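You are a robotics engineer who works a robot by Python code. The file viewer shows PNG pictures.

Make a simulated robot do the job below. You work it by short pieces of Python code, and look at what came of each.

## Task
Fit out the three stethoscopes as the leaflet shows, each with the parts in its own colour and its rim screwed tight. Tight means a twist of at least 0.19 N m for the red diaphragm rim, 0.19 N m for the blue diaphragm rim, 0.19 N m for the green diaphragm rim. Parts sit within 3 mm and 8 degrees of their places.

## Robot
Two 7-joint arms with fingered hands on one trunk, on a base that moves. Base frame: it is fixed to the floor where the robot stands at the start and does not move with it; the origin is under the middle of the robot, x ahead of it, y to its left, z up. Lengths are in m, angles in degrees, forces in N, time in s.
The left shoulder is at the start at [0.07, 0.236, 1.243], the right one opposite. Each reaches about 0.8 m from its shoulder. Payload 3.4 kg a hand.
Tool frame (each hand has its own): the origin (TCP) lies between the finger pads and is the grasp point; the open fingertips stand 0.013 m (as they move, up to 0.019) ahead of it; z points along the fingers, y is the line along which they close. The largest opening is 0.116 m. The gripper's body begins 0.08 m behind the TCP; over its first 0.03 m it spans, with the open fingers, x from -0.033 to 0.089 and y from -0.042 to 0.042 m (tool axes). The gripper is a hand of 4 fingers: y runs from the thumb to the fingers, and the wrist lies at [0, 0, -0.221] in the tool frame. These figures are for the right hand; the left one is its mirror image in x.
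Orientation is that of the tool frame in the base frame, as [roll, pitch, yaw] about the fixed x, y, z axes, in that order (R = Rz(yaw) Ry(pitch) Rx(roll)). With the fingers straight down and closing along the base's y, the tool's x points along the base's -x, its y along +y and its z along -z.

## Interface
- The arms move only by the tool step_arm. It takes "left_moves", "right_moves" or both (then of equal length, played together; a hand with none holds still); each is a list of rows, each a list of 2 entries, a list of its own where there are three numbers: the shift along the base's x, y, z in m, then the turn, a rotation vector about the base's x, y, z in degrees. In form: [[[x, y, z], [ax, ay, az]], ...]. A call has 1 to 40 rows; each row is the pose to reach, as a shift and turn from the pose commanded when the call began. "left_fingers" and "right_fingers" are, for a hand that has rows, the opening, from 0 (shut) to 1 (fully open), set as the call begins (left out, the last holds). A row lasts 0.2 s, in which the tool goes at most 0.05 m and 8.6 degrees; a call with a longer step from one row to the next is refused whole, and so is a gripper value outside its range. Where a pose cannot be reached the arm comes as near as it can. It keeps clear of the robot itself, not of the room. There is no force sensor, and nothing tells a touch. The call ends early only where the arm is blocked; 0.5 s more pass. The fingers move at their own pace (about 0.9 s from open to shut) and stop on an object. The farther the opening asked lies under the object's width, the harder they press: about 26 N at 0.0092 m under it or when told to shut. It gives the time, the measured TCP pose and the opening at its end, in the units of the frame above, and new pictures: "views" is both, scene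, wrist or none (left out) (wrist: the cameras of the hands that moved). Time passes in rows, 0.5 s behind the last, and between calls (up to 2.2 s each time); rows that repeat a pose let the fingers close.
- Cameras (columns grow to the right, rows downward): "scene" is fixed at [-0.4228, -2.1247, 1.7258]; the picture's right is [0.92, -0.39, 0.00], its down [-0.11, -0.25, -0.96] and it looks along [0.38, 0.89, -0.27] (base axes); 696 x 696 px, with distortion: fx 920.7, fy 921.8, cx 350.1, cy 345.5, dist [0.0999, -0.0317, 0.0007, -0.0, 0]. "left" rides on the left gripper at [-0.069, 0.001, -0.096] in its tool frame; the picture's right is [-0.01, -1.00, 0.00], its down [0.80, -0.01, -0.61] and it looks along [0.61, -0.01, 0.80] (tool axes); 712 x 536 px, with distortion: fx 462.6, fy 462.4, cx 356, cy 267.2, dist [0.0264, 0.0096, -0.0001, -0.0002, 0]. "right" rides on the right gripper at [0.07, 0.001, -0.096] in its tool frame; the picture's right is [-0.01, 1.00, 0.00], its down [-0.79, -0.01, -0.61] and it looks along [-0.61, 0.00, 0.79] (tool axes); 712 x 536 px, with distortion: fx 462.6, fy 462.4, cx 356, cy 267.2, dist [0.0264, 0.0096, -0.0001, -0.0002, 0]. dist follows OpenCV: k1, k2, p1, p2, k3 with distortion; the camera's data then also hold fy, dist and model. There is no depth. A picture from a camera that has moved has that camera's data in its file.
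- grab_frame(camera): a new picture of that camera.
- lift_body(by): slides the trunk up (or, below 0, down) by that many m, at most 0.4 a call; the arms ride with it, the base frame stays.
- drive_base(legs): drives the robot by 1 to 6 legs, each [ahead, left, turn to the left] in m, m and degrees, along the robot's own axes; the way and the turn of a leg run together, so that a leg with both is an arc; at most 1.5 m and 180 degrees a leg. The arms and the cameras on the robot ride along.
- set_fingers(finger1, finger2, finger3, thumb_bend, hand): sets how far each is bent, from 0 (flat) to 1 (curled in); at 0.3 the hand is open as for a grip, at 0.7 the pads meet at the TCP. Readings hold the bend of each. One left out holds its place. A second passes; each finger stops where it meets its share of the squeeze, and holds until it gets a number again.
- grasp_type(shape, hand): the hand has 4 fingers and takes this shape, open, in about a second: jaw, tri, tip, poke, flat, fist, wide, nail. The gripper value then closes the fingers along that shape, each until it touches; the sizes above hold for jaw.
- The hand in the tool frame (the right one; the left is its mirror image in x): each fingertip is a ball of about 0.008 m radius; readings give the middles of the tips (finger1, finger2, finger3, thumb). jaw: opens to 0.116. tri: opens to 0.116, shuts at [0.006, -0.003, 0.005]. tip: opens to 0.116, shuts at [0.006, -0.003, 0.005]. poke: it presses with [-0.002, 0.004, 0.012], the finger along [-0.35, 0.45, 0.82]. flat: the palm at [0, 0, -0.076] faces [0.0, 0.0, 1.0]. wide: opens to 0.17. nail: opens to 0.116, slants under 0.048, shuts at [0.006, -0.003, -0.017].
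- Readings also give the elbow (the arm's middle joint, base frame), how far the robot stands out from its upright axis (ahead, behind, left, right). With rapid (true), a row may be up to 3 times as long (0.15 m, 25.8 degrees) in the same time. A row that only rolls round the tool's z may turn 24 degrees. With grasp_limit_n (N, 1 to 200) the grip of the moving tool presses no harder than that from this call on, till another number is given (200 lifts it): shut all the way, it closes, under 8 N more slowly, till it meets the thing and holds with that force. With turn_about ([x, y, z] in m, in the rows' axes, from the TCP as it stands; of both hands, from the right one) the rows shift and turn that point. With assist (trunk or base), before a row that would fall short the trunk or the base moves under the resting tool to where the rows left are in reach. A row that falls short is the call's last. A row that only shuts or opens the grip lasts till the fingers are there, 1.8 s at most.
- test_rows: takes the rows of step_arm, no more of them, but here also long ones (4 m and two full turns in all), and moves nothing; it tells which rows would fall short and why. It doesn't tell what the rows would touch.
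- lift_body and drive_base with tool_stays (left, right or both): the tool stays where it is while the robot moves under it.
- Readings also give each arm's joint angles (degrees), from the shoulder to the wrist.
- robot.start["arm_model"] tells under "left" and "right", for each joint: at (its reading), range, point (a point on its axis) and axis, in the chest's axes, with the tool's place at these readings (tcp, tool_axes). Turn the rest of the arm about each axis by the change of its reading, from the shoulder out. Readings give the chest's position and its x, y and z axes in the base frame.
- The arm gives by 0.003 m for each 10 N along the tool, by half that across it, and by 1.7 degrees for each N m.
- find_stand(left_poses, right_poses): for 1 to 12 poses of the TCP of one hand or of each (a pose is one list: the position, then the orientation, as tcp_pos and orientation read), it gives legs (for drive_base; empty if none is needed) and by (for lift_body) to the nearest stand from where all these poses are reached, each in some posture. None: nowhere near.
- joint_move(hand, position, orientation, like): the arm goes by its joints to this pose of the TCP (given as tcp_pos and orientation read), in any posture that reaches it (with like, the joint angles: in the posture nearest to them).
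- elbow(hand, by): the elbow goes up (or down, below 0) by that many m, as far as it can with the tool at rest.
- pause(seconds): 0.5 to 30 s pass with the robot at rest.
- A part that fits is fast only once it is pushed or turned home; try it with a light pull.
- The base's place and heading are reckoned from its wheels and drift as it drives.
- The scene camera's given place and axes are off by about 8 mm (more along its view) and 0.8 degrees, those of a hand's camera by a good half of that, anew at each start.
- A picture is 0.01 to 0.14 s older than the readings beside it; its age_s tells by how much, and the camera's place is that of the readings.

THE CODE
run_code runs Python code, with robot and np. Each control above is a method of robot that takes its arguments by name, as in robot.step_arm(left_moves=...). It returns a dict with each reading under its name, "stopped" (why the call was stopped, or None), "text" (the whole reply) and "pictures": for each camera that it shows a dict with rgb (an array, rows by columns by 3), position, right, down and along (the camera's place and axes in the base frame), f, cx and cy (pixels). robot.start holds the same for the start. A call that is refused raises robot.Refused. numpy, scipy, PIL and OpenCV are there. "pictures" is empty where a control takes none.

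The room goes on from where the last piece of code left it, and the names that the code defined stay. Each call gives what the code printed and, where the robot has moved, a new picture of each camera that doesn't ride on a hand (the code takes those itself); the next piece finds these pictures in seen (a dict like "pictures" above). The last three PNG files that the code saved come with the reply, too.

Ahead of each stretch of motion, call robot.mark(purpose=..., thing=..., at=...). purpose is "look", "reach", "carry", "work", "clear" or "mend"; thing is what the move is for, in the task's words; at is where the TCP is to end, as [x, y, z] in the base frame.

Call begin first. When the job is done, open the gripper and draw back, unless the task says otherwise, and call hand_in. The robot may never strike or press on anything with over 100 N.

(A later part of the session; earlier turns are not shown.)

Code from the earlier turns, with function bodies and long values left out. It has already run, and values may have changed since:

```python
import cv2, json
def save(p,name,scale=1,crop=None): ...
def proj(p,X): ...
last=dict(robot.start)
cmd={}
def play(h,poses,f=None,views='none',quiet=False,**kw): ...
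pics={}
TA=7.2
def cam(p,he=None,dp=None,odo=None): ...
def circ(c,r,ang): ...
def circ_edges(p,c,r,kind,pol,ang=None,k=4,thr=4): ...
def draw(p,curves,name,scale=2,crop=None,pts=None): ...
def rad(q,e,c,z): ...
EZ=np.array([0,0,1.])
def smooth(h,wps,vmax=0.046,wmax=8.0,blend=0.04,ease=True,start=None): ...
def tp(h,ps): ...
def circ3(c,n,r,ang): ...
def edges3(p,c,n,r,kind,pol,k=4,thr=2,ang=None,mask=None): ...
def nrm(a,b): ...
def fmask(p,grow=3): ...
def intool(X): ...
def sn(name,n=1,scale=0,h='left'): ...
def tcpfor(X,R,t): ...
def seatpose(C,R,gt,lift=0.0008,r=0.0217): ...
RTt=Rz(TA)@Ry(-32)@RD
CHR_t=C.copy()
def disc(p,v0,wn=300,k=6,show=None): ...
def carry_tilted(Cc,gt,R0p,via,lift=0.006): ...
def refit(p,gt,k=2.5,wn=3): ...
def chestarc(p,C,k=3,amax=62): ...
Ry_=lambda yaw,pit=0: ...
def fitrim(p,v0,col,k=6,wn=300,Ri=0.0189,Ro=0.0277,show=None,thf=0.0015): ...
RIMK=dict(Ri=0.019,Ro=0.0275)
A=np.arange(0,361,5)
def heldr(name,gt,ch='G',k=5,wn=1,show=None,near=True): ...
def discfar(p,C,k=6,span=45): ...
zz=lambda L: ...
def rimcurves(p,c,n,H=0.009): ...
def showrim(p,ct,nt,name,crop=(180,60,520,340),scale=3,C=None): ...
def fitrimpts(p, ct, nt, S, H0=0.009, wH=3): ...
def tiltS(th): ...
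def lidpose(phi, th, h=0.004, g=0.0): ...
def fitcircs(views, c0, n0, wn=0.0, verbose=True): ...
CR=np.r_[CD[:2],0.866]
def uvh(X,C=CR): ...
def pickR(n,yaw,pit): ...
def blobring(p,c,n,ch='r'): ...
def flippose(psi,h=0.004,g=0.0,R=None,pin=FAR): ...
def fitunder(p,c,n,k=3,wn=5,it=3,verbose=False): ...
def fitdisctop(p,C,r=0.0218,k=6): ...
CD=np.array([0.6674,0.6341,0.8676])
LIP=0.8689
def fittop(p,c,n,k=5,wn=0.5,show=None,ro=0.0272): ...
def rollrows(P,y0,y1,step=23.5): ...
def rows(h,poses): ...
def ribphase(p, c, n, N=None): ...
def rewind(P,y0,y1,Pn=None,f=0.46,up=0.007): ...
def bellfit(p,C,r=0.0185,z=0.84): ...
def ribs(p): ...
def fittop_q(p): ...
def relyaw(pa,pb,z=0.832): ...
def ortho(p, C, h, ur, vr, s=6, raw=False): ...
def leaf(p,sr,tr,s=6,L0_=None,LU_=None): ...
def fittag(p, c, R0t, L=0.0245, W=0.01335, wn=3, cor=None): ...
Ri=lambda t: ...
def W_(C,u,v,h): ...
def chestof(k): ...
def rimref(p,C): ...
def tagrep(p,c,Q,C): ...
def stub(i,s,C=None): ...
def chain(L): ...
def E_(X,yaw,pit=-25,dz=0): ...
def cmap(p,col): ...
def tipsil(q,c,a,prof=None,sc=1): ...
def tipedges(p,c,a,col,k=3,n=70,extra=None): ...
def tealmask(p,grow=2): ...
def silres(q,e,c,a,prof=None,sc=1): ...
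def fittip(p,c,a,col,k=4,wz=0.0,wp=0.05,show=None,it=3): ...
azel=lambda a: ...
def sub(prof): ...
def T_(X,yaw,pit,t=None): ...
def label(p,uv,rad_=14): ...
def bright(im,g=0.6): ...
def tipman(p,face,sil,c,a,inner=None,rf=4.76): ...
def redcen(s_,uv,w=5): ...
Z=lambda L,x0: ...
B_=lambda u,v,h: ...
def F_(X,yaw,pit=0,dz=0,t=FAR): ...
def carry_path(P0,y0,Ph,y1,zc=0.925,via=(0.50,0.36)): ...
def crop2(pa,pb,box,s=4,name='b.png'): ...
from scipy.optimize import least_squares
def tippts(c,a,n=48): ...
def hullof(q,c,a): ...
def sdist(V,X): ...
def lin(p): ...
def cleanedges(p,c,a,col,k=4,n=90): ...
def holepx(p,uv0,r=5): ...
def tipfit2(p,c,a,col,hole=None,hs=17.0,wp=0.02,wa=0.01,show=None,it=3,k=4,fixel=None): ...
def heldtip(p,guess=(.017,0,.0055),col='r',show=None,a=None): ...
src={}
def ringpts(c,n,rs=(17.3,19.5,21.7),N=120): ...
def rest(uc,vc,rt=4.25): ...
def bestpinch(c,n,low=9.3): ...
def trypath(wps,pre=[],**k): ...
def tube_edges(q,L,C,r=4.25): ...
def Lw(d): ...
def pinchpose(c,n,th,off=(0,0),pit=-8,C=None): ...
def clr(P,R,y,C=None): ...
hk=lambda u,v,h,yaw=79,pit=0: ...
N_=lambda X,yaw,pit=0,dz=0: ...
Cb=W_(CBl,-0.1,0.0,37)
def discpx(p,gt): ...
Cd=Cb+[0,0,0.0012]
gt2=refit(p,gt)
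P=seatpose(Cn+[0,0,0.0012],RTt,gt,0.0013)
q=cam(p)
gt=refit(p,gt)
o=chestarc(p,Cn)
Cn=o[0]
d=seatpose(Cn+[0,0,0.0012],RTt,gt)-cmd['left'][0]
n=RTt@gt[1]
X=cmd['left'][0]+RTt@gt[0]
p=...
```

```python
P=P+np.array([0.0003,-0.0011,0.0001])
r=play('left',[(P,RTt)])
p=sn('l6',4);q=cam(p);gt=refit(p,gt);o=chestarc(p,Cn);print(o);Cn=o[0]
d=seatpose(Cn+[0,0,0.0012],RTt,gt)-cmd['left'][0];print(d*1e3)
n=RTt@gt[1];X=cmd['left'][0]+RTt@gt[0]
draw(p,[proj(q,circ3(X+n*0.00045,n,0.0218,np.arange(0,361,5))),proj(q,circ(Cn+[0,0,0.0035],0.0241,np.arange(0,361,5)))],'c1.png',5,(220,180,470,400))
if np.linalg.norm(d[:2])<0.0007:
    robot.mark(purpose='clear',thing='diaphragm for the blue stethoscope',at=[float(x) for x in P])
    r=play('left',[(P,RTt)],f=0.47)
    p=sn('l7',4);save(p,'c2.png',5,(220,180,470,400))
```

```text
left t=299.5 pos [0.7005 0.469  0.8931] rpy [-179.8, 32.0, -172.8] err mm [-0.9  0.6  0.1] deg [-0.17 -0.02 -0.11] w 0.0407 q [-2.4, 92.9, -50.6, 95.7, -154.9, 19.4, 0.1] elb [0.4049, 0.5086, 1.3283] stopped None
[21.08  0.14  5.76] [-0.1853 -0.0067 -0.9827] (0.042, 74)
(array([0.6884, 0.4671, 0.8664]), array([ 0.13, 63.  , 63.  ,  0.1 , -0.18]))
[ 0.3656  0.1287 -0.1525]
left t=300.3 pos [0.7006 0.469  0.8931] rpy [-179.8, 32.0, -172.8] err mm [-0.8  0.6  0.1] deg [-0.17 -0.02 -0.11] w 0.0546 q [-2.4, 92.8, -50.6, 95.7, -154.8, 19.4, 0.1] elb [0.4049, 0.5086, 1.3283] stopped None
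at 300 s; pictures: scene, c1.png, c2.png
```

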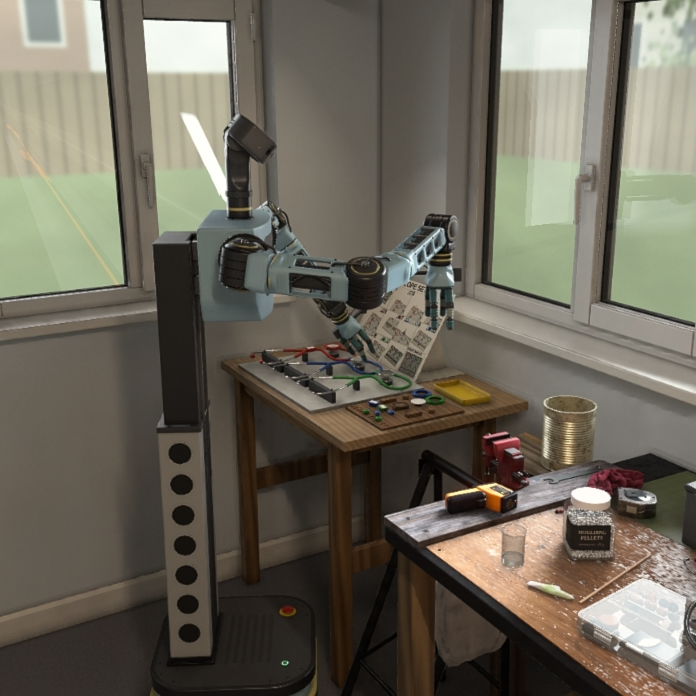

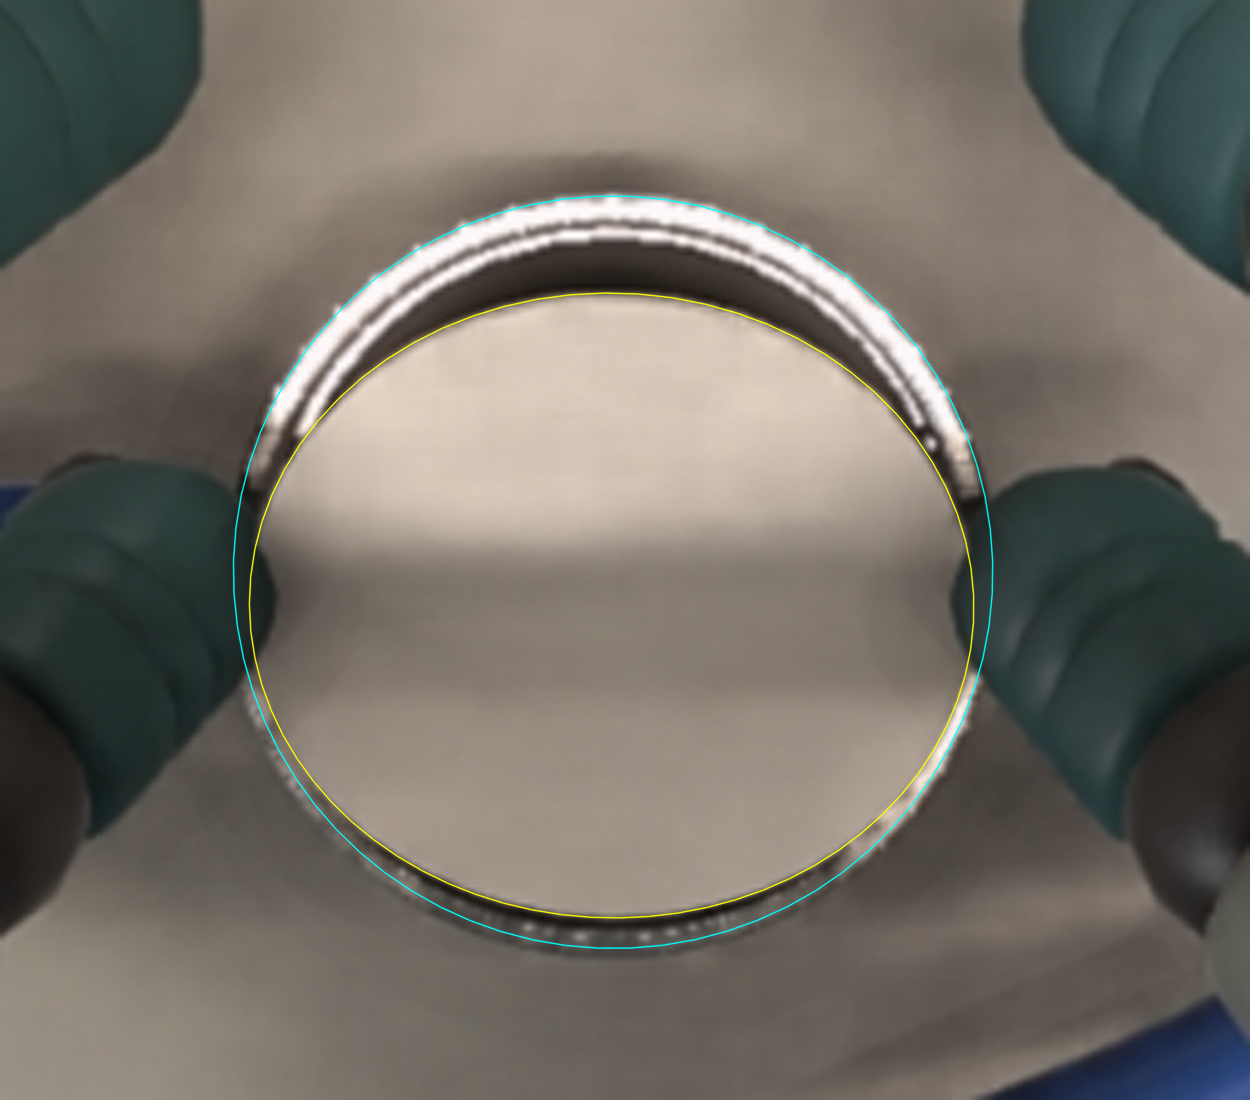

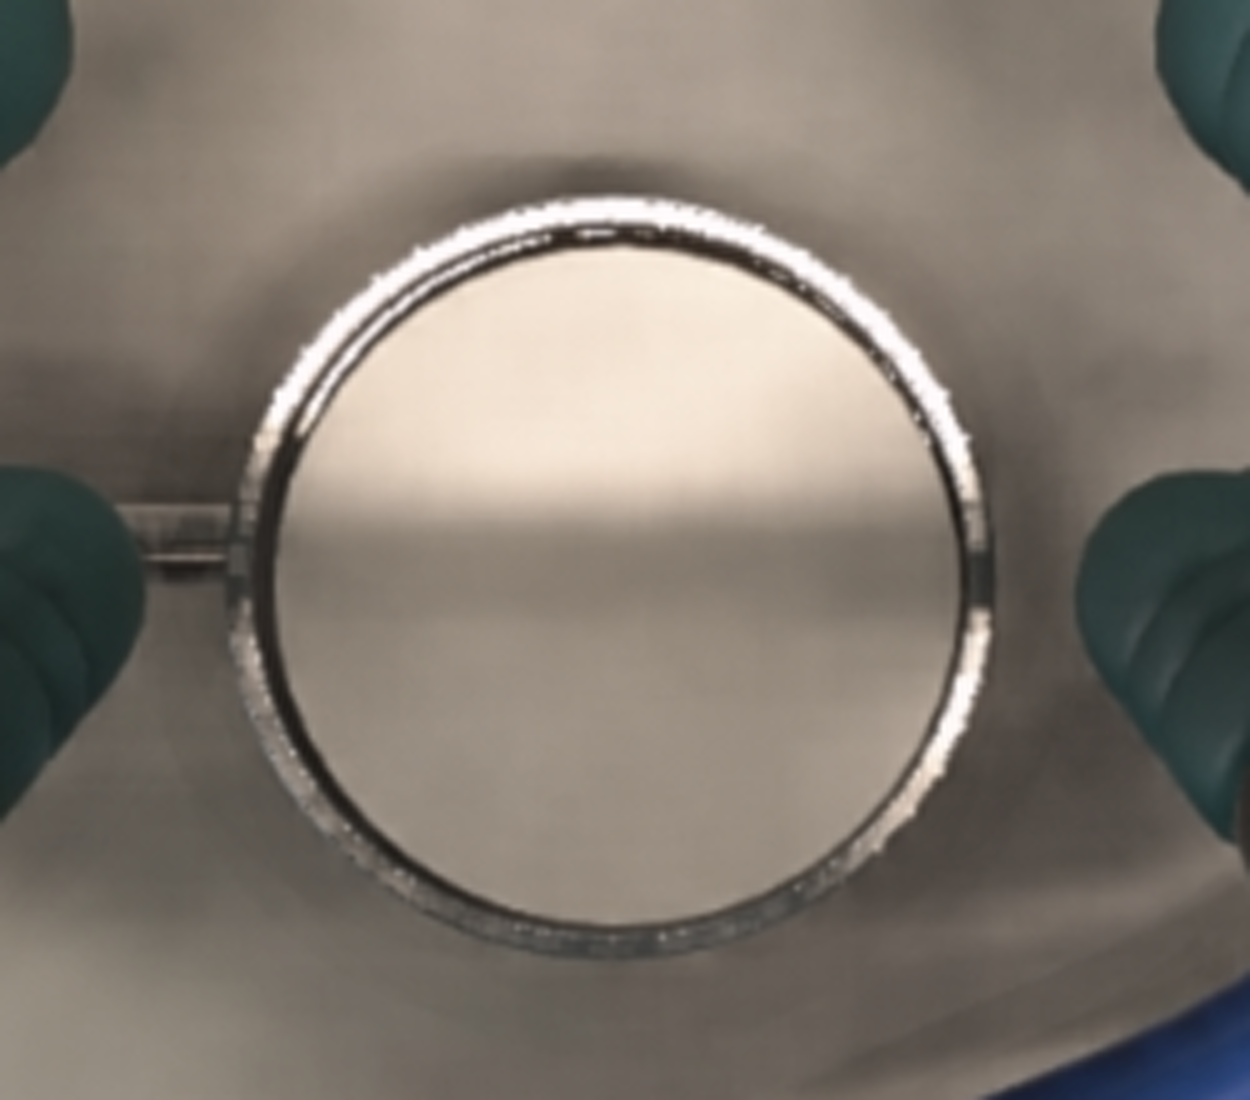

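```python
g=disc(p,np.r_[Cn+[0,0,0.0017],0,0],k=2.5,wn=3);print(g,uvh(g[0][:3],Cn))
gg=disc(pics['d7'],np.r_[CHR_t+[0,0,0.0017],0,0],k=2.5,wn=3);print(gg,uvh(gg[0][:3],CHR_t))
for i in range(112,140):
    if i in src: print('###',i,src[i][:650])
```

```text
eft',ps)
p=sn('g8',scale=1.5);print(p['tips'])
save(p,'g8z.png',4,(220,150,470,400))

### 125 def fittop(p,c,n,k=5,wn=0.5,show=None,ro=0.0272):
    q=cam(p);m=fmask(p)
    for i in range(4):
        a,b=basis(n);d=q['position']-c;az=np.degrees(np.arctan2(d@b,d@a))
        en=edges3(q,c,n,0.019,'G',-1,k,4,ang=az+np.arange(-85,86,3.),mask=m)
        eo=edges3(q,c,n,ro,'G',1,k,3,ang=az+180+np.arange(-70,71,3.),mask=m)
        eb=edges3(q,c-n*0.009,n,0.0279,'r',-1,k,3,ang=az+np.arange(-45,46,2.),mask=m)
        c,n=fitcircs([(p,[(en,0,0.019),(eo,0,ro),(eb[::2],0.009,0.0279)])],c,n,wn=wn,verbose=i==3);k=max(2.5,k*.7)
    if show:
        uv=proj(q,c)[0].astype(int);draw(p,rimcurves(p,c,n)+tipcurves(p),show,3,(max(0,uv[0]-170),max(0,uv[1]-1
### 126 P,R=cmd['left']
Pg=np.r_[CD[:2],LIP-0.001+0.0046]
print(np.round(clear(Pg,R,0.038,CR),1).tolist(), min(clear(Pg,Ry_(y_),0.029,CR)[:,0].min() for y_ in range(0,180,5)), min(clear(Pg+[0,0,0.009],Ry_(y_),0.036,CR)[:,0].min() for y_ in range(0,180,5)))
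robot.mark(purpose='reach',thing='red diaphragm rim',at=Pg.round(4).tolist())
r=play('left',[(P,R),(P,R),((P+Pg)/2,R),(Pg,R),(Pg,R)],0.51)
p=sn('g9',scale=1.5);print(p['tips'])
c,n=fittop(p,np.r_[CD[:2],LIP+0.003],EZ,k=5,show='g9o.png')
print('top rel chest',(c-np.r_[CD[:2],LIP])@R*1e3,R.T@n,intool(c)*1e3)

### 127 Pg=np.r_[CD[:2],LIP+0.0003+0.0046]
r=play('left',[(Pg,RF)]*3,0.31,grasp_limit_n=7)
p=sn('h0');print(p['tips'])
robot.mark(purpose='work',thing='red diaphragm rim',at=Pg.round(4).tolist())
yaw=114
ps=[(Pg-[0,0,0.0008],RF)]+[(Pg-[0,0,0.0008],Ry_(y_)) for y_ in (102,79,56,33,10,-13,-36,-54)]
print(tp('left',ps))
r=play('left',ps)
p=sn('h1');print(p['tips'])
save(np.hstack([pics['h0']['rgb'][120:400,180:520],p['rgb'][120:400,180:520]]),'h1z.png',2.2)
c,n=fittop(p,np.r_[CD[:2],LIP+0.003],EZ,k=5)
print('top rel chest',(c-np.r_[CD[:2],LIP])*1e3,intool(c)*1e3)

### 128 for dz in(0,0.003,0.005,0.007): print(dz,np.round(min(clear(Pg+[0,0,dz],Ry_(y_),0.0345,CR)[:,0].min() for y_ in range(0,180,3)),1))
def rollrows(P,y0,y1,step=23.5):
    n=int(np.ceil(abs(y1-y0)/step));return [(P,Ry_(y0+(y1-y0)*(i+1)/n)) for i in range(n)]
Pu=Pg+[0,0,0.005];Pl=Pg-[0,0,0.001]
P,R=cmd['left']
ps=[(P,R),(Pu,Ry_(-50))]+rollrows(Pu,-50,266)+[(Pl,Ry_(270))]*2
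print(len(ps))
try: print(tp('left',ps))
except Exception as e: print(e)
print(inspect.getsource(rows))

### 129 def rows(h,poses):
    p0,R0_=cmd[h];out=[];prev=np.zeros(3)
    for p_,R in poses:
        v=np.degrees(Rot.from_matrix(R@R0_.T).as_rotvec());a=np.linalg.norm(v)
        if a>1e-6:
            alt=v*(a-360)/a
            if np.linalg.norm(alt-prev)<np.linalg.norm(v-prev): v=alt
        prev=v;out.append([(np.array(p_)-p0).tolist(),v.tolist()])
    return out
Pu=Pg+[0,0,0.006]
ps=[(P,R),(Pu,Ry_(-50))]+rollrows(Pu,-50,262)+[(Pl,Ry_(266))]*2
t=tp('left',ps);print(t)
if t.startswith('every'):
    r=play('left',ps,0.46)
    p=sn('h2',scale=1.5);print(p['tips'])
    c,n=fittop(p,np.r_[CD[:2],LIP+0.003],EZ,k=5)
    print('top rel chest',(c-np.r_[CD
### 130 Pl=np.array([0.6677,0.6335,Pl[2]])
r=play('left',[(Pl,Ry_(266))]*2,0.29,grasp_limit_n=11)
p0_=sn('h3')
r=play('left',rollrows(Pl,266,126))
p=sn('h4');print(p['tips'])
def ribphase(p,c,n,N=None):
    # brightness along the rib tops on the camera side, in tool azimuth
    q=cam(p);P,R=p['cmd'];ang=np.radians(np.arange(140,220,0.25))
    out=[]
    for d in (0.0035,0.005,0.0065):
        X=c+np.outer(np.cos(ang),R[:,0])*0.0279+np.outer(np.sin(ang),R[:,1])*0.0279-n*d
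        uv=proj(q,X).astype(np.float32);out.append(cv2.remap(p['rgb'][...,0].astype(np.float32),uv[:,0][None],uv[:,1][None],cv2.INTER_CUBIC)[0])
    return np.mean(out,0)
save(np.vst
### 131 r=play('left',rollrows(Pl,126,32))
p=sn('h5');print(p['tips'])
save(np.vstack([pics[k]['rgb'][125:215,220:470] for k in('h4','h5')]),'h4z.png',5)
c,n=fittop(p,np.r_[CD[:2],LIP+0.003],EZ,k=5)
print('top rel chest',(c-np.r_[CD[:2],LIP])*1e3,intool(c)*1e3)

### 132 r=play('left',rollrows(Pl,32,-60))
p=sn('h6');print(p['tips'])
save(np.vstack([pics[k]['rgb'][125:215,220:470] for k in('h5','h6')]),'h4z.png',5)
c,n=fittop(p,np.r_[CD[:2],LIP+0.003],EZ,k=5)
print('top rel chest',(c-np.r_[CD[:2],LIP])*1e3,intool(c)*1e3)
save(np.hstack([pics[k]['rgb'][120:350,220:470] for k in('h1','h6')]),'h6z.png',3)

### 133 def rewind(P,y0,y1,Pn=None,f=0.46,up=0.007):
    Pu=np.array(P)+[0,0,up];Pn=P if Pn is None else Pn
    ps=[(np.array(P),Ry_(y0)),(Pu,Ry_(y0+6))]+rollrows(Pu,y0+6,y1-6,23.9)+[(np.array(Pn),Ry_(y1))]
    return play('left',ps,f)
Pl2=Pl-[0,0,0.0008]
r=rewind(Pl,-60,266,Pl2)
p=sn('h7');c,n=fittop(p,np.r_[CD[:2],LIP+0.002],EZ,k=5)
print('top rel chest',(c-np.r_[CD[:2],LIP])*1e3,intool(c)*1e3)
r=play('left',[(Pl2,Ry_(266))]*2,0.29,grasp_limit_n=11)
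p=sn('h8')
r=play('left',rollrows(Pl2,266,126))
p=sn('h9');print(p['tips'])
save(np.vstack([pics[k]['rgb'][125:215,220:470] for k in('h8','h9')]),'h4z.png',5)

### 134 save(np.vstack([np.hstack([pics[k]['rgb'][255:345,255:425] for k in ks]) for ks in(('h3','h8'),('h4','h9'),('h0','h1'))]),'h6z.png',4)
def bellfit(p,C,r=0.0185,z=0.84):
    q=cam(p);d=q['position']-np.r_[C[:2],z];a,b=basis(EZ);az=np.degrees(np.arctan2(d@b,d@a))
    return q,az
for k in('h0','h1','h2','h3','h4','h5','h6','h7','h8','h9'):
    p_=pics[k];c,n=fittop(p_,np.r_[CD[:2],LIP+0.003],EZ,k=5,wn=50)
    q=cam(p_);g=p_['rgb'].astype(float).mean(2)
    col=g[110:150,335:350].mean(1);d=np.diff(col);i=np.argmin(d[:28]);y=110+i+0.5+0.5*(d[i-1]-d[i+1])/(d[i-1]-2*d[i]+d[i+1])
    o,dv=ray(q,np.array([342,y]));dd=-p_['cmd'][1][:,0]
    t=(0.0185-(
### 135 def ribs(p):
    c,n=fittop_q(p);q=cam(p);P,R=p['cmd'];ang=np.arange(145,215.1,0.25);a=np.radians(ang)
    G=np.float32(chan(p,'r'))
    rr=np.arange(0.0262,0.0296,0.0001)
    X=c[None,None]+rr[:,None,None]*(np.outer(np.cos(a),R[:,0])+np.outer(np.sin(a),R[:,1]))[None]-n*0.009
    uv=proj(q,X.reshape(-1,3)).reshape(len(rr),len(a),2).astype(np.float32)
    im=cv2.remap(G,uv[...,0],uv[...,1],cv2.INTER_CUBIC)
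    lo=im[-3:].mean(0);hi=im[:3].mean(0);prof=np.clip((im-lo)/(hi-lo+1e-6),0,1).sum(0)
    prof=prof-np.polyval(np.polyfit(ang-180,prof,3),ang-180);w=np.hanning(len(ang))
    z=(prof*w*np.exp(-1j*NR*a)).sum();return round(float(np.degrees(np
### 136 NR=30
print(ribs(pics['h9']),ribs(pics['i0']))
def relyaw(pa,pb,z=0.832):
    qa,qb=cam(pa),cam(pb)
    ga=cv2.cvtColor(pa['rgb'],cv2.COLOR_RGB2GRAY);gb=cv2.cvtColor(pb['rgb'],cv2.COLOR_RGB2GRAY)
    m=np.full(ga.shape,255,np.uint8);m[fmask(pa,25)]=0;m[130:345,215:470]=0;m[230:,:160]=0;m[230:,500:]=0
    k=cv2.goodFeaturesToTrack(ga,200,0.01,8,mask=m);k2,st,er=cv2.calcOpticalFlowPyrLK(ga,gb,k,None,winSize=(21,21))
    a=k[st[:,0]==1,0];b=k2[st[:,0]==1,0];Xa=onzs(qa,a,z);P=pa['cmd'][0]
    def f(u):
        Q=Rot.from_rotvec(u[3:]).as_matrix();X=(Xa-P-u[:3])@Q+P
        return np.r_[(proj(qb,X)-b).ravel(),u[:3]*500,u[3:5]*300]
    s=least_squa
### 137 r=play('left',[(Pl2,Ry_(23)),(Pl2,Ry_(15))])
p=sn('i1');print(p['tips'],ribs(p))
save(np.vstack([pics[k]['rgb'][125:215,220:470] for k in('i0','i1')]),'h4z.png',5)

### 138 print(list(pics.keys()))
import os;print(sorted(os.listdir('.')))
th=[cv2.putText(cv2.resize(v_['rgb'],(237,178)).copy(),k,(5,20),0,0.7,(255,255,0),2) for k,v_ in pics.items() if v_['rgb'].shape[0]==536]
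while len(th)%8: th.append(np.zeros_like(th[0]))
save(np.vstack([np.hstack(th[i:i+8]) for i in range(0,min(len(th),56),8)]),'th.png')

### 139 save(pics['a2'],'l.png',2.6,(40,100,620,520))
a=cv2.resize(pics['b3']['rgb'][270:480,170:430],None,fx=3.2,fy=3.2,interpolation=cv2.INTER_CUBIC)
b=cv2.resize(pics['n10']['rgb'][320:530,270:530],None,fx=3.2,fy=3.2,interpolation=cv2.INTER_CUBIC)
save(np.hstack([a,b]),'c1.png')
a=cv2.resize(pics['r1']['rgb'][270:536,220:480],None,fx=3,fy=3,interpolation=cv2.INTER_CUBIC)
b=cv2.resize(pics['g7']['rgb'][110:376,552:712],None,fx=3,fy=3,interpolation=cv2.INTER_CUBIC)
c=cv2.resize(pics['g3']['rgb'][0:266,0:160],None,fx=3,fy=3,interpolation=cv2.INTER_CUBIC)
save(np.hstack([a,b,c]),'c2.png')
at 300 s; pictures: none, as the robot has not moved
```

```python
print(g,uvh(g[0][:3],Cn));print(gg,uvh(gg[0][:3],CHR_t))
for i in (121,122,123,124): print('###',i,src[i][:1100])
print(LIP,CD,CR)
pp=pics['e2'];print('e2',pp['tips'])
for k_ in ('e2','e3','e4','e5'):
    pp=pics[k_];P_,R_=pp['cmd'];gr=fitrim(pp,np.r_[P_+R_@np.array([0,0,0.0045]),0,0],'r',k=5,wn=1,**RIMK);print(k_,P_.round(4),(pp['tcp'][0]-P_).round(4),(R_.T@(gr[0][:3]-P_)*1e3).round(2),gr[0][3:].round(3),pp['tips'].round(4).tolist())
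```

```text
(array([ 0.6875,  0.4667,  0.8688,  0.0066, -0.0241]), 0.026, 92) [-0.9 -0.3 38.4]
(array([ 0.6678,  0.6341,  0.8682, -0.0276,  0.0029]), 0.027, 87) [-0.2  0.7 38.2]
### 121 CD=np.array([0.6674,0.6341,0.8676]);LIP=0.8689
ps=[flippose(a,h=0.0045) for a in (47,60,75,90,105,120,133,140,140)]
r=play('left',ps)
p=sn('g7',scale=1.5);print(p['tips'])

### 122 save(p,'g7z.png',4,(220,150,470,370))
P,R=cmd['left'];a=np.radians(32);nt=np.array([np.sin(a),0,-np.cos(a)]);ct=FAR+nt*0.0045
draw(p,rimcurves(p,P+R@ct,R@nt)+[proj(cam(p),circ3(CD,EZ,0.0218,A))]+tipcurves(p),'g7o.png',4,(220,150,470,370))

### 123 Z=lambda L:z4(L,(220,150),4)
S=[(Z([(480,545),(350,558),(620,560),(260,590),(720,595),(224,632),(754,635),(490,730),(330,712),(650,712)]),0.0,0.019),
   (Z([(480,345),(330,360),(650,362),(180,408),(810,422),(108,478),(874,490)]),0.009,0.0282),
   (Z([(490,655),(350,642),(630,643),(260,618),(720,622)]),0.009,0.0251)]
c,n=fitcircs([(p,S)],P+R@ct,R@nt)
print('mid',intool(c-n*0.0045)*1e3,R.T@n,np.degrees(np.arccos(n[2])))
dn=-(EZ-n*n[2]);dn/=np.linalg.norm(dn)
E=c-n*0.009+dn*0.0251;print('E rel chest',(E-np.r_[CD[:2],LIP])@R*1e3)
q=cam(p);pp=onzs(q,Z([(500,608),(400,597),(600,598),(225,350),(778,360)]),CD[2]);print((pp-CD)@R*1e3)
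draw(p,rimcurves(p,c,n)+[proj(cam(p),circ3(CD,EZ,0.0218,A))]+tipcurves(p),'g7o.png',4,(220,150,470,370))

### 124 mid=np.array([0.0163,0,0.004])
ps=[(np.r_[CD[:2],LIP]+R@np.array([x,-0.0002,-z])*1-R@mid,R) for x,z in[(0.004,0.011),(0.0023,0.006),(0.0009,0.002),(0.0004,-0.0008),(0.0004,-0.0008)]]
r=play('left',ps)
p=sn('g8',scale=1.5);print(p['tips'])
save(p,'g8z.png',4,(220,150,470,400))

0.8689 [0.6674 0.6341 0.8676] [0.6679 0.6332 0.866 ]
e2 [[-0.0192  0.0376  0.005 ]
 [ 0.0198  0.0363  0.0053]
 [ 0.019  -0.0362  0.0048]
 [-0.019  -0.0377  0.0043]]
e2 [0.7807 0.0397 0.8411] [-0.0023 -0.0005  0.0007] [ 0.79 -0.49  4.97] [ 0.007 -0.004] [[-0.0192, 0.0376, 0.005], [0.0198, 0.0363, 0.0053], [0.019, -0.0362, 0.0048], [-0.019, -0.0377, 0.0043]]
e3 [0.7812 0.0388 0.8401] [-0.0021  0.      0.0015] [0.11 0.19 5.56] [0.005 0.01 ] [[-0.0189, 0.029, 0.0036], [0.0188, 0.0278, 0.004], [0.0187, -0.0279, 0.0035], [-0.0188, -0.0283, 0.0036]]
e4 [0.7812 0.0388 0.8521] [-0.0033  0.0011  0.0002] [-0.24  0.33  4.63] [-0.011  0.017] [[-0.0189, 0.029, 0.0036], [0.0188, 0.0278, 0.004], [0.0187, -0.0279, 0.0035], [-0.0188, -0.0283, 0.0036]]
e5 [0.7812 0.0388 0.8601] [-0.0017  0.0011  0.0005] [-0.8   0.22  3.89] [-0.004  0.011] [[-0.0189, 0.029, 0.0036], [0.0188, 0.0278, 0.004], [0.0187, -0.0279, 0.0035], [-0.0188, -0.0283, 0.0036]]
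at 300 s; pictures: none, as the robot has not moved
```

```python
p=pics['l7'];q=cam(p)
c=Cn.copy()
for it in range(2):
    e=circ_edges(q,c+[0,0,0.0035],0.0241,'gray',-1,np.r_[np.arange(-70,71,3),np.arange(100,135,3),np.arange(225,260,3)]+TA,3,6)
    s=least_squares(lambda u:(rad(q,e,u[:2],u[2]+0.0035)-0.02415)*1e3,c,loss='cauchy',f_scale=.2,x_scale=1e-3);c=s.x
print('lip',c,len(e),np.median(np.abs(s.fun)))
dt_=fitdisctop(p,c+[0,0,0.0022],k=4);print(dt_)
dd=dt_[0];cq=q['position'];dd=cq+(dd-cq)*(c[2]+0.0022-cq[2])/(dd[2]-cq[2]);DOFF=dd-c;print('disc offset',DOFF*1e3)
cr=np.array([0.765,0.170,0.8372]);R90=Ry_(90)
gr=fitrim(pics['l1'],np.r_[cr,0,0],'b',k=10,**RIMK);print(gr)
cr=np.r_[gr[0][:2],0.8372]
P=cmd['left'][0]
w=[(P+[0,-0.015,0.03],Ry_(6,-26)),((0.725,0.32,0.92),Ry_(48,-10)),(cr+[-0.005,0.02,0.05],Ry_(87)),(cr+[0,0,0.02],R90)]
ps=smooth('left',w);t=tp('left',ps);print(t,len(ps))
print(chain(ps+[(cr+[0,0,0.004],R90),(cr+[0,0,0.05],R90),((0.72,0.33,0.91),R90),(Cb+[0,0,0.02],R90)]))
```

```text
lip [0.688  0.4672 0.8674] 70 0.1003012917892461
(array([0.6875, 0.4667, 0.8693]), np.float64(0.03194938610878717), 118)
disc offset [-0.486  -0.4622  2.2   ]
(array([ 0.7656,  0.1704,  0.8384,  0.0001, -0.    ]), array([ 0.073, 89.   , 51.   , -0.029,  0.068]))
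every row is in reach 14
every row is in reach
at 300 s; pictures: scene
```

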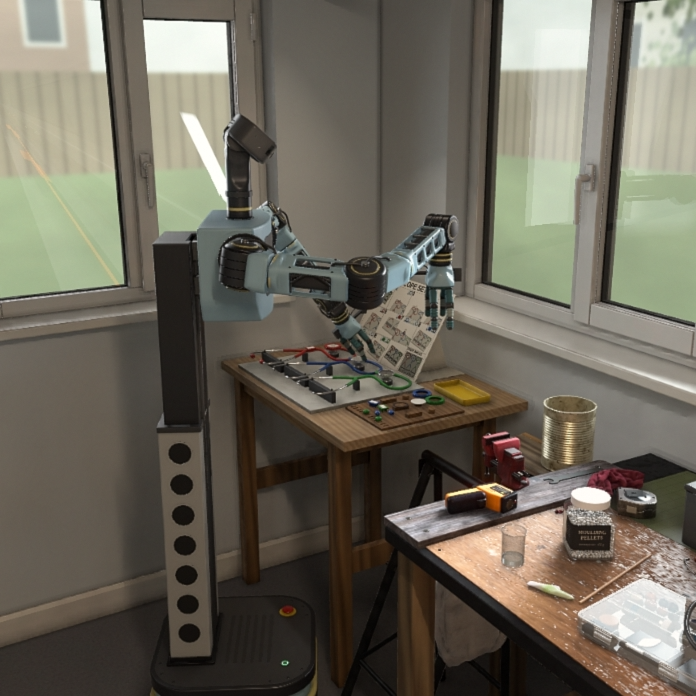

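```python
robot.mark(purpose='reach',thing='blue diaphragm rim',at=[float(x) for x in np.round(cr+[0,0,0.004],4)])
r=play('left',ps,0.49)
p=sn('m2',4,1);gr=fitrim(p,np.r_[cr,0,0],'b',k=8,show='c1.png',**RIMK);print(gr,intool(gr[0][:3])*1e3)
```

```text
left t=303.9 pos [0.7639 0.1692 0.856 ] rpy [180.0, 0.2, -82.9] err mm [-1.7 -1.2 -1.2] deg [ 0.2   0.02 -0.1 ] w 0.0563 q [39.3, 27.9, -38.3, 53.9, -136.9, 79.4, 37.7] elb [0.4931, 0.3022, 1.1553] stopped None
(array([ 0.7654,  0.1708,  0.8382, -0.0002,  0.014 ]), array([ 0.12 , 65.   , 51.   , -0.04 ,  0.008])) [-0.4047  0.103  19.0372]
at 304 s; pictures: scene, m2.png, c1.png
```

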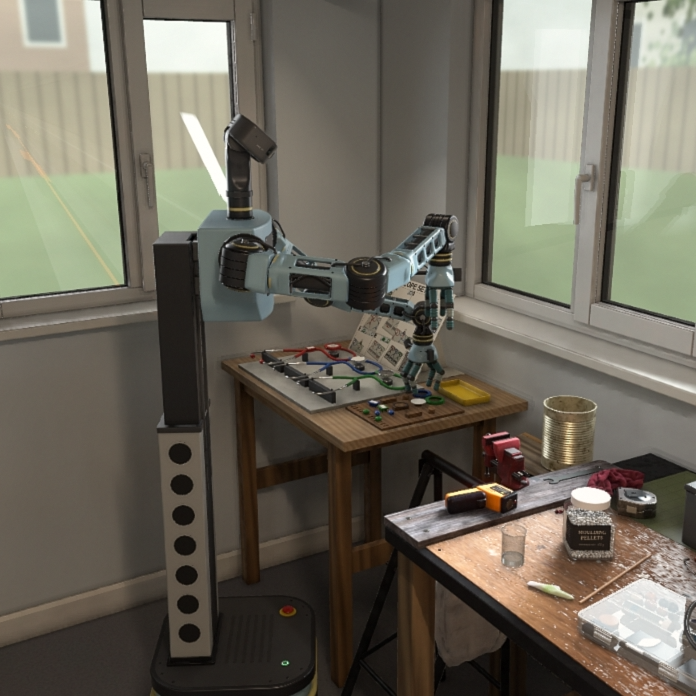

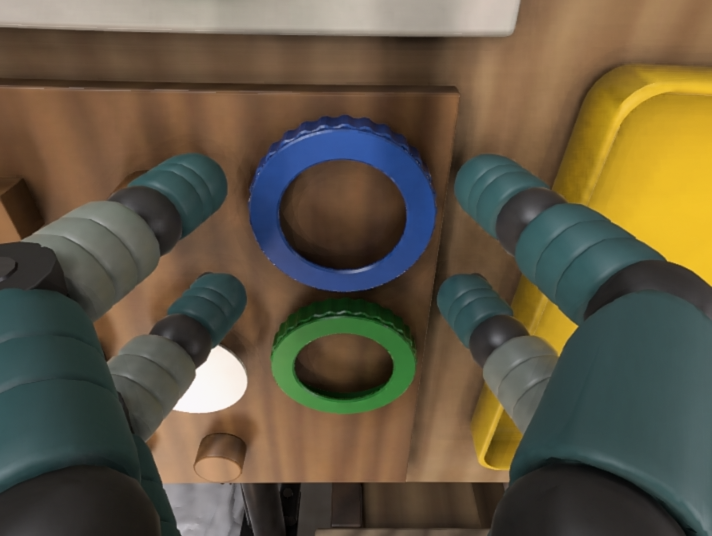

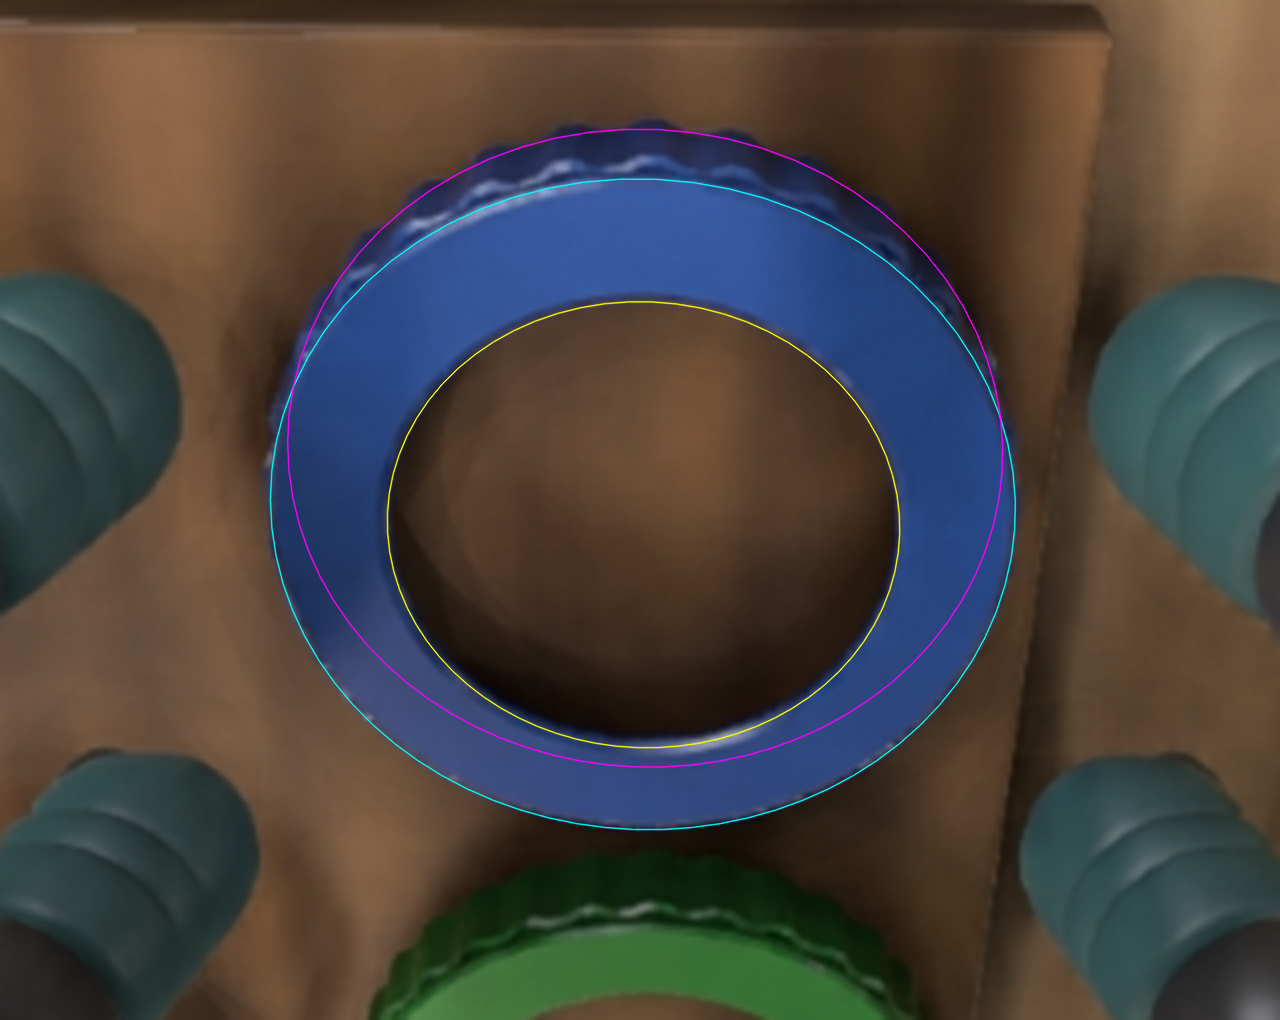

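```python
Pr=np.r_[gr[0][:2]+[0.0002,-0.0003],0.8415]
r=play('left',[(Pr+[0,0,z],R90) for z in (0.007,0.002,0)],0.49)
p=sn('m3',4);g1=fitrim(p,gr[0],'b',k=5,**RIMK);print(g1,intool(g1[0][:3])*1e3,last['left_fingertips'])
```

```text
left t=304.8 pos [0.7628 0.1698 0.8406] rpy [180.0, 0.2, -82.9] err mm [-2.8 -0.7 -0.9] deg [ 0.2   0.02 -0.1 ] w 0.0563 q [39.7, 26.4, -38.8, 49.9, -137.1, 76.7, 36.3] elb [0.4997, 0.2933, 1.1544] stopped None
(array([ 0.7652,  0.1705,  0.8372, -0.0003,  0.0147]), array([ 0.124, 67.   , 51.   ,  0.014, -0.   ])) [-0.0661  0.4106  4.3153] [[-0.0196, 0.036, 0.004], [0.019, 0.0362, 0.0036], [0.0194, -0.0357, 0.0045], [-0.0187, -0.0357, 0.0043]]
at 305 s; pictures: scene
```

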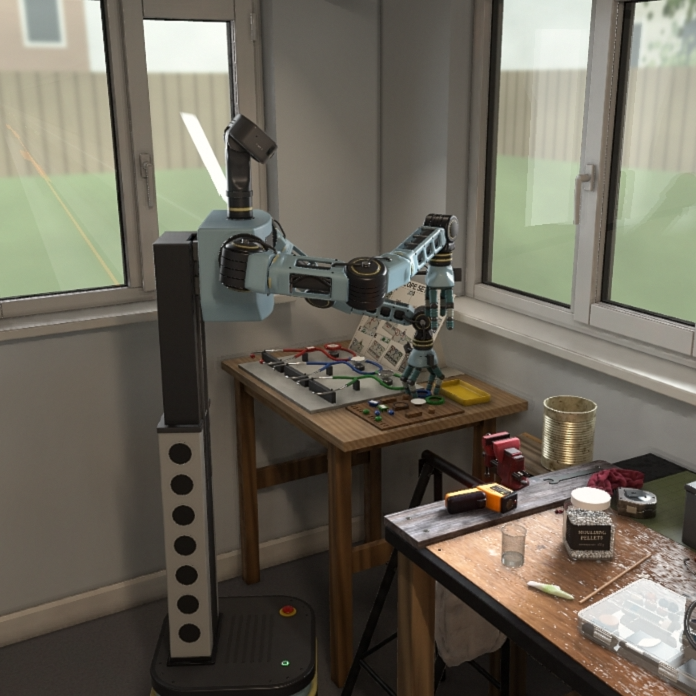

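```python
Pr=Pr+R90@np.array([0,0.0003,0.0012])
r=play('left',[(Pr,R90)],0.34,grasp_limit_n=2)
p=sn('m4',4);g1=fitrim(p,g1[0],'b',k=5,show='c1.png',**RIMK);print(g1,intool(g1[0][:3])*1e3,last['left_fingertips'])
```

```text
left t=305.7 pos [0.7628 0.1695 0.8406] rpy [179.9, 0.1, -83.0] err mm [-2.5 -0.9  0.3] deg [ 0.09  0.11 -0.2 ] w 0.0436 q [40.0, 26.2, -38.8, 49.3, -137.0, 76.6, 36.0] elb [0.4949, 0.294, 1.154] stopped None
(array([ 0.7648,  0.1703,  0.8361, -0.0004,  0.0151]), array([ 0.123, 66.   , 37.   ,  0.04 , -0.032])) [0.12   0.5496 4.177 ] [[-0.0188, 0.0295, 0.0039], [0.0194, 0.0314, 0.0042], [0.0194, -0.0302, 0.0047], [-0.0192, -0.0289, 0.0052]]
at 306 s; pictures: scene, c1.png
```

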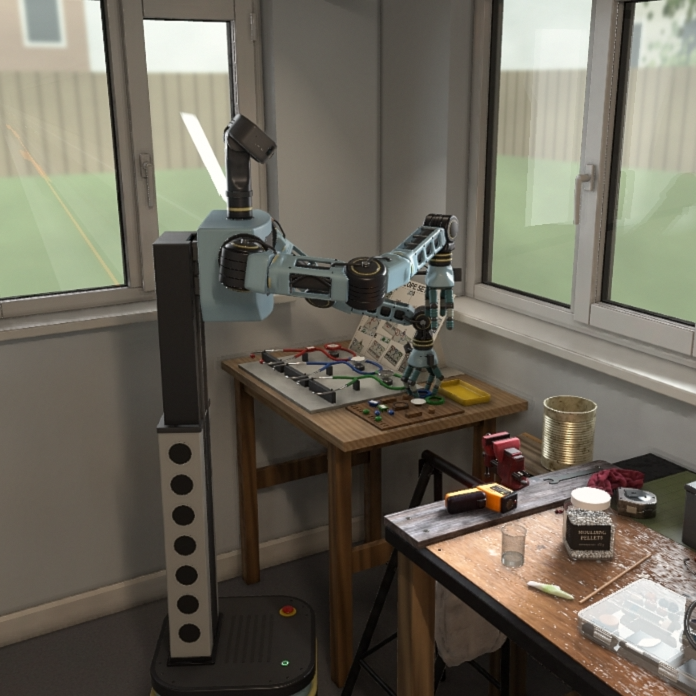

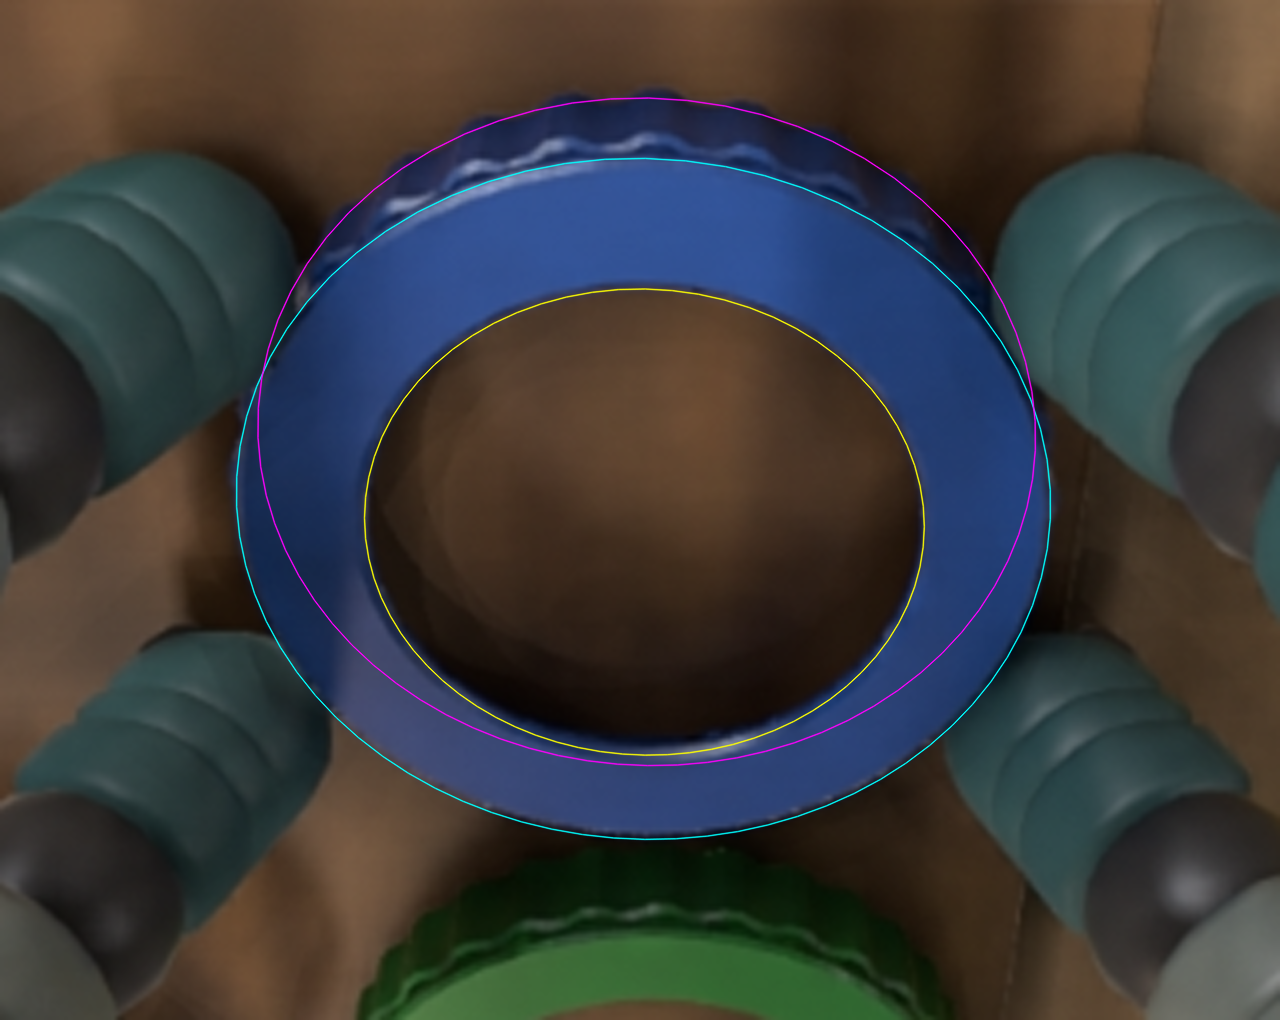

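```python
robot.mark(purpose='carry',thing='blue diaphragm rim',at=[float(x) for x in np.round(Cb+[0,0,0.0125],4)])
# prepare carry first
def rimpx(p,c,col='b'):
    q=cam(p);e=edges3(q,c,EZ,0.019,col,1,5,3);(x,y),(w,h),a=cv2.fitEllipse(e.astype(np.float32));return np.round([x,y,w,h],2)
a0=rimpx(p,g1[0][:3])
r=play('left',[(Pr+[0,0,z],R90) for z in (0.002,0.008)])
p=sn('m5',4);g2=fitrim(p,np.r_[g1[0][:3]+[0,0,0.008],0,0.015],'b',k=5,wn=1,show='c1.png',**RIMK);print(g2,intool(g2[0][:3])*1e3,last['left_fingertips'])
print(a0,rimpx(p,g2[0][:3]))
```

```text
left t=306.7 pos [0.7629 0.1703 0.8476] rpy [-179.9, 0.2, -82.9] err mm [-2.4 -0.1 -0.7] deg [ 0.21 -0.07 -0.1 ] w 0.0424 q [39.4, 27.3, -38.7, 52.0, -136.9, 77.9, 37.1] elb [0.4918, 0.3008, 1.1576] stopped None
(array([ 0.7643,  0.1697,  0.8432, -0.0202,  0.0439]), array([ 0.088, 76.   , 37.   ,  0.062, -0.069])) [0.5767 1.0921 5.0899] [[-0.0189, 0.0299, 0.0047], [0.0194, 0.0305, 0.0053], [0.0189, -0.0285, 0.0046], [-0.0188, -0.0277, 0.0048]]
[339.67 242.66 112.27 137.69] [337.76 242.78 113.79 138.17]
at 307 s; pictures: scene, c1.png
```

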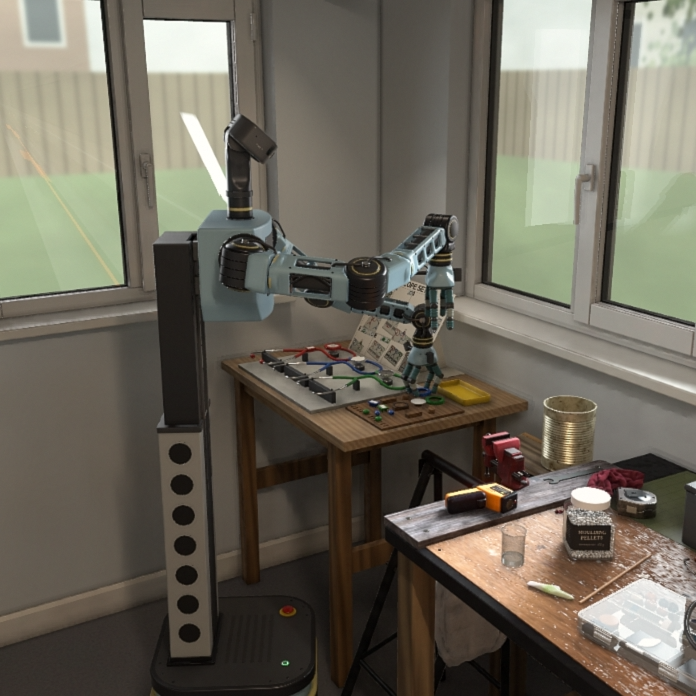

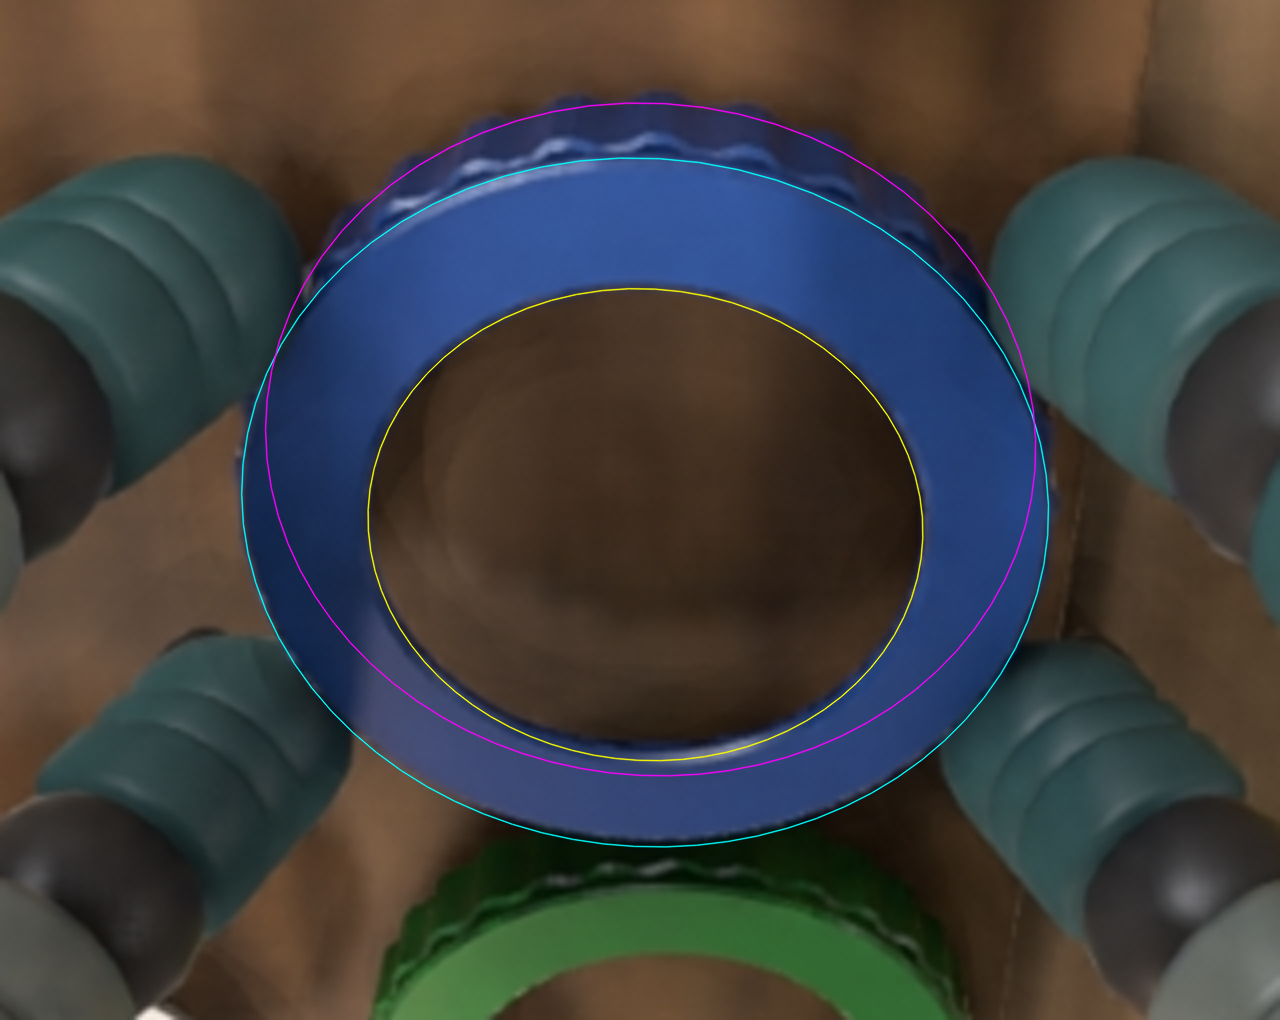

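```python
rt=np.array([0.0002,0.0009,0.0045])
Cb=np.array([0.6883,0.4676,0.8666])
Ph=tcpfor(Cb+[0,0,0.0035+0.009+0.0035],R90,rt)
P=cmd['left'][0]
ps=smooth('left',[(np.r_[P[0]-0.008,P[1]+0.03,0.893],R90),(Ph+[0.008,-0.03,0.012],R90),(Ph,R90)],vmax=0.049,blend=0.02)
for P_,_ in ps: print(P_.round(4))
t=tp('left',ps);print(t)
if t.startswith('every'):
    r=play('left',ps)
    p=sn('m6',4);P=cmd['left'][0]
    g2=fitrim(p,np.r_[P+R90@rt,0,0.03],'b',k=6,wn=1,**RIMK);print(g2,intool(g2[0][:3])*1e3,last['left_fingertips'],rimpx(p,g2[0][:3]))
    q=cam(p);draw(p,[proj(q,circ(Cb+[0,0,0.0035],0.0241,A)),proj(q,circ(Cb+DOFF,0.0218,A)),proj(q,circ3(g2[0][:3],nrm(*g2[0][3:]),0.019,A))],'c1.png',4,(190,110,500,350))
```

```text
[0.7615 0.1848 0.8696]
[0.7525 0.2194 0.8935]
[0.7408 0.2657 0.8947]
[0.7294 0.3109 0.8958]
[0.7176 0.3572 0.897 ]
[0.7059 0.4035 0.8982]
[0.6942 0.449  0.8946]
[0.6892 0.4679 0.8871]
every row is in reach
left t=308.9 pos [0.6873 0.4677 0.8876] rpy [-179.9, 0.1, -82.9] err mm [-1.9 -0.2  0.5] deg [ 0.11 -0.09 -0.1 ] w 0.042 q [-2.5, 68.0, -13.1, 73.3, -107.9, 69.3, 16.5] elb [0.3998, 0.4859, 1.2275] stopped None
(array([ 0.6884,  0.4681,  0.8833, -0.0049,  0.0624]), array([ 0.162, 67.   , 16.   ,  0.032, -0.302])) [-0.2345  0.718   3.7973] [[-0.0189, 0.0285, 0.004], [0.0194, 0.0305, 0.0053], [0.0189, -0.0285, 0.0046], [-0.0188, -0.0277, 0.0048]] [338.78 242.56 115.63 138.74]
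at 309 s; pictures: scene, c1.png
```

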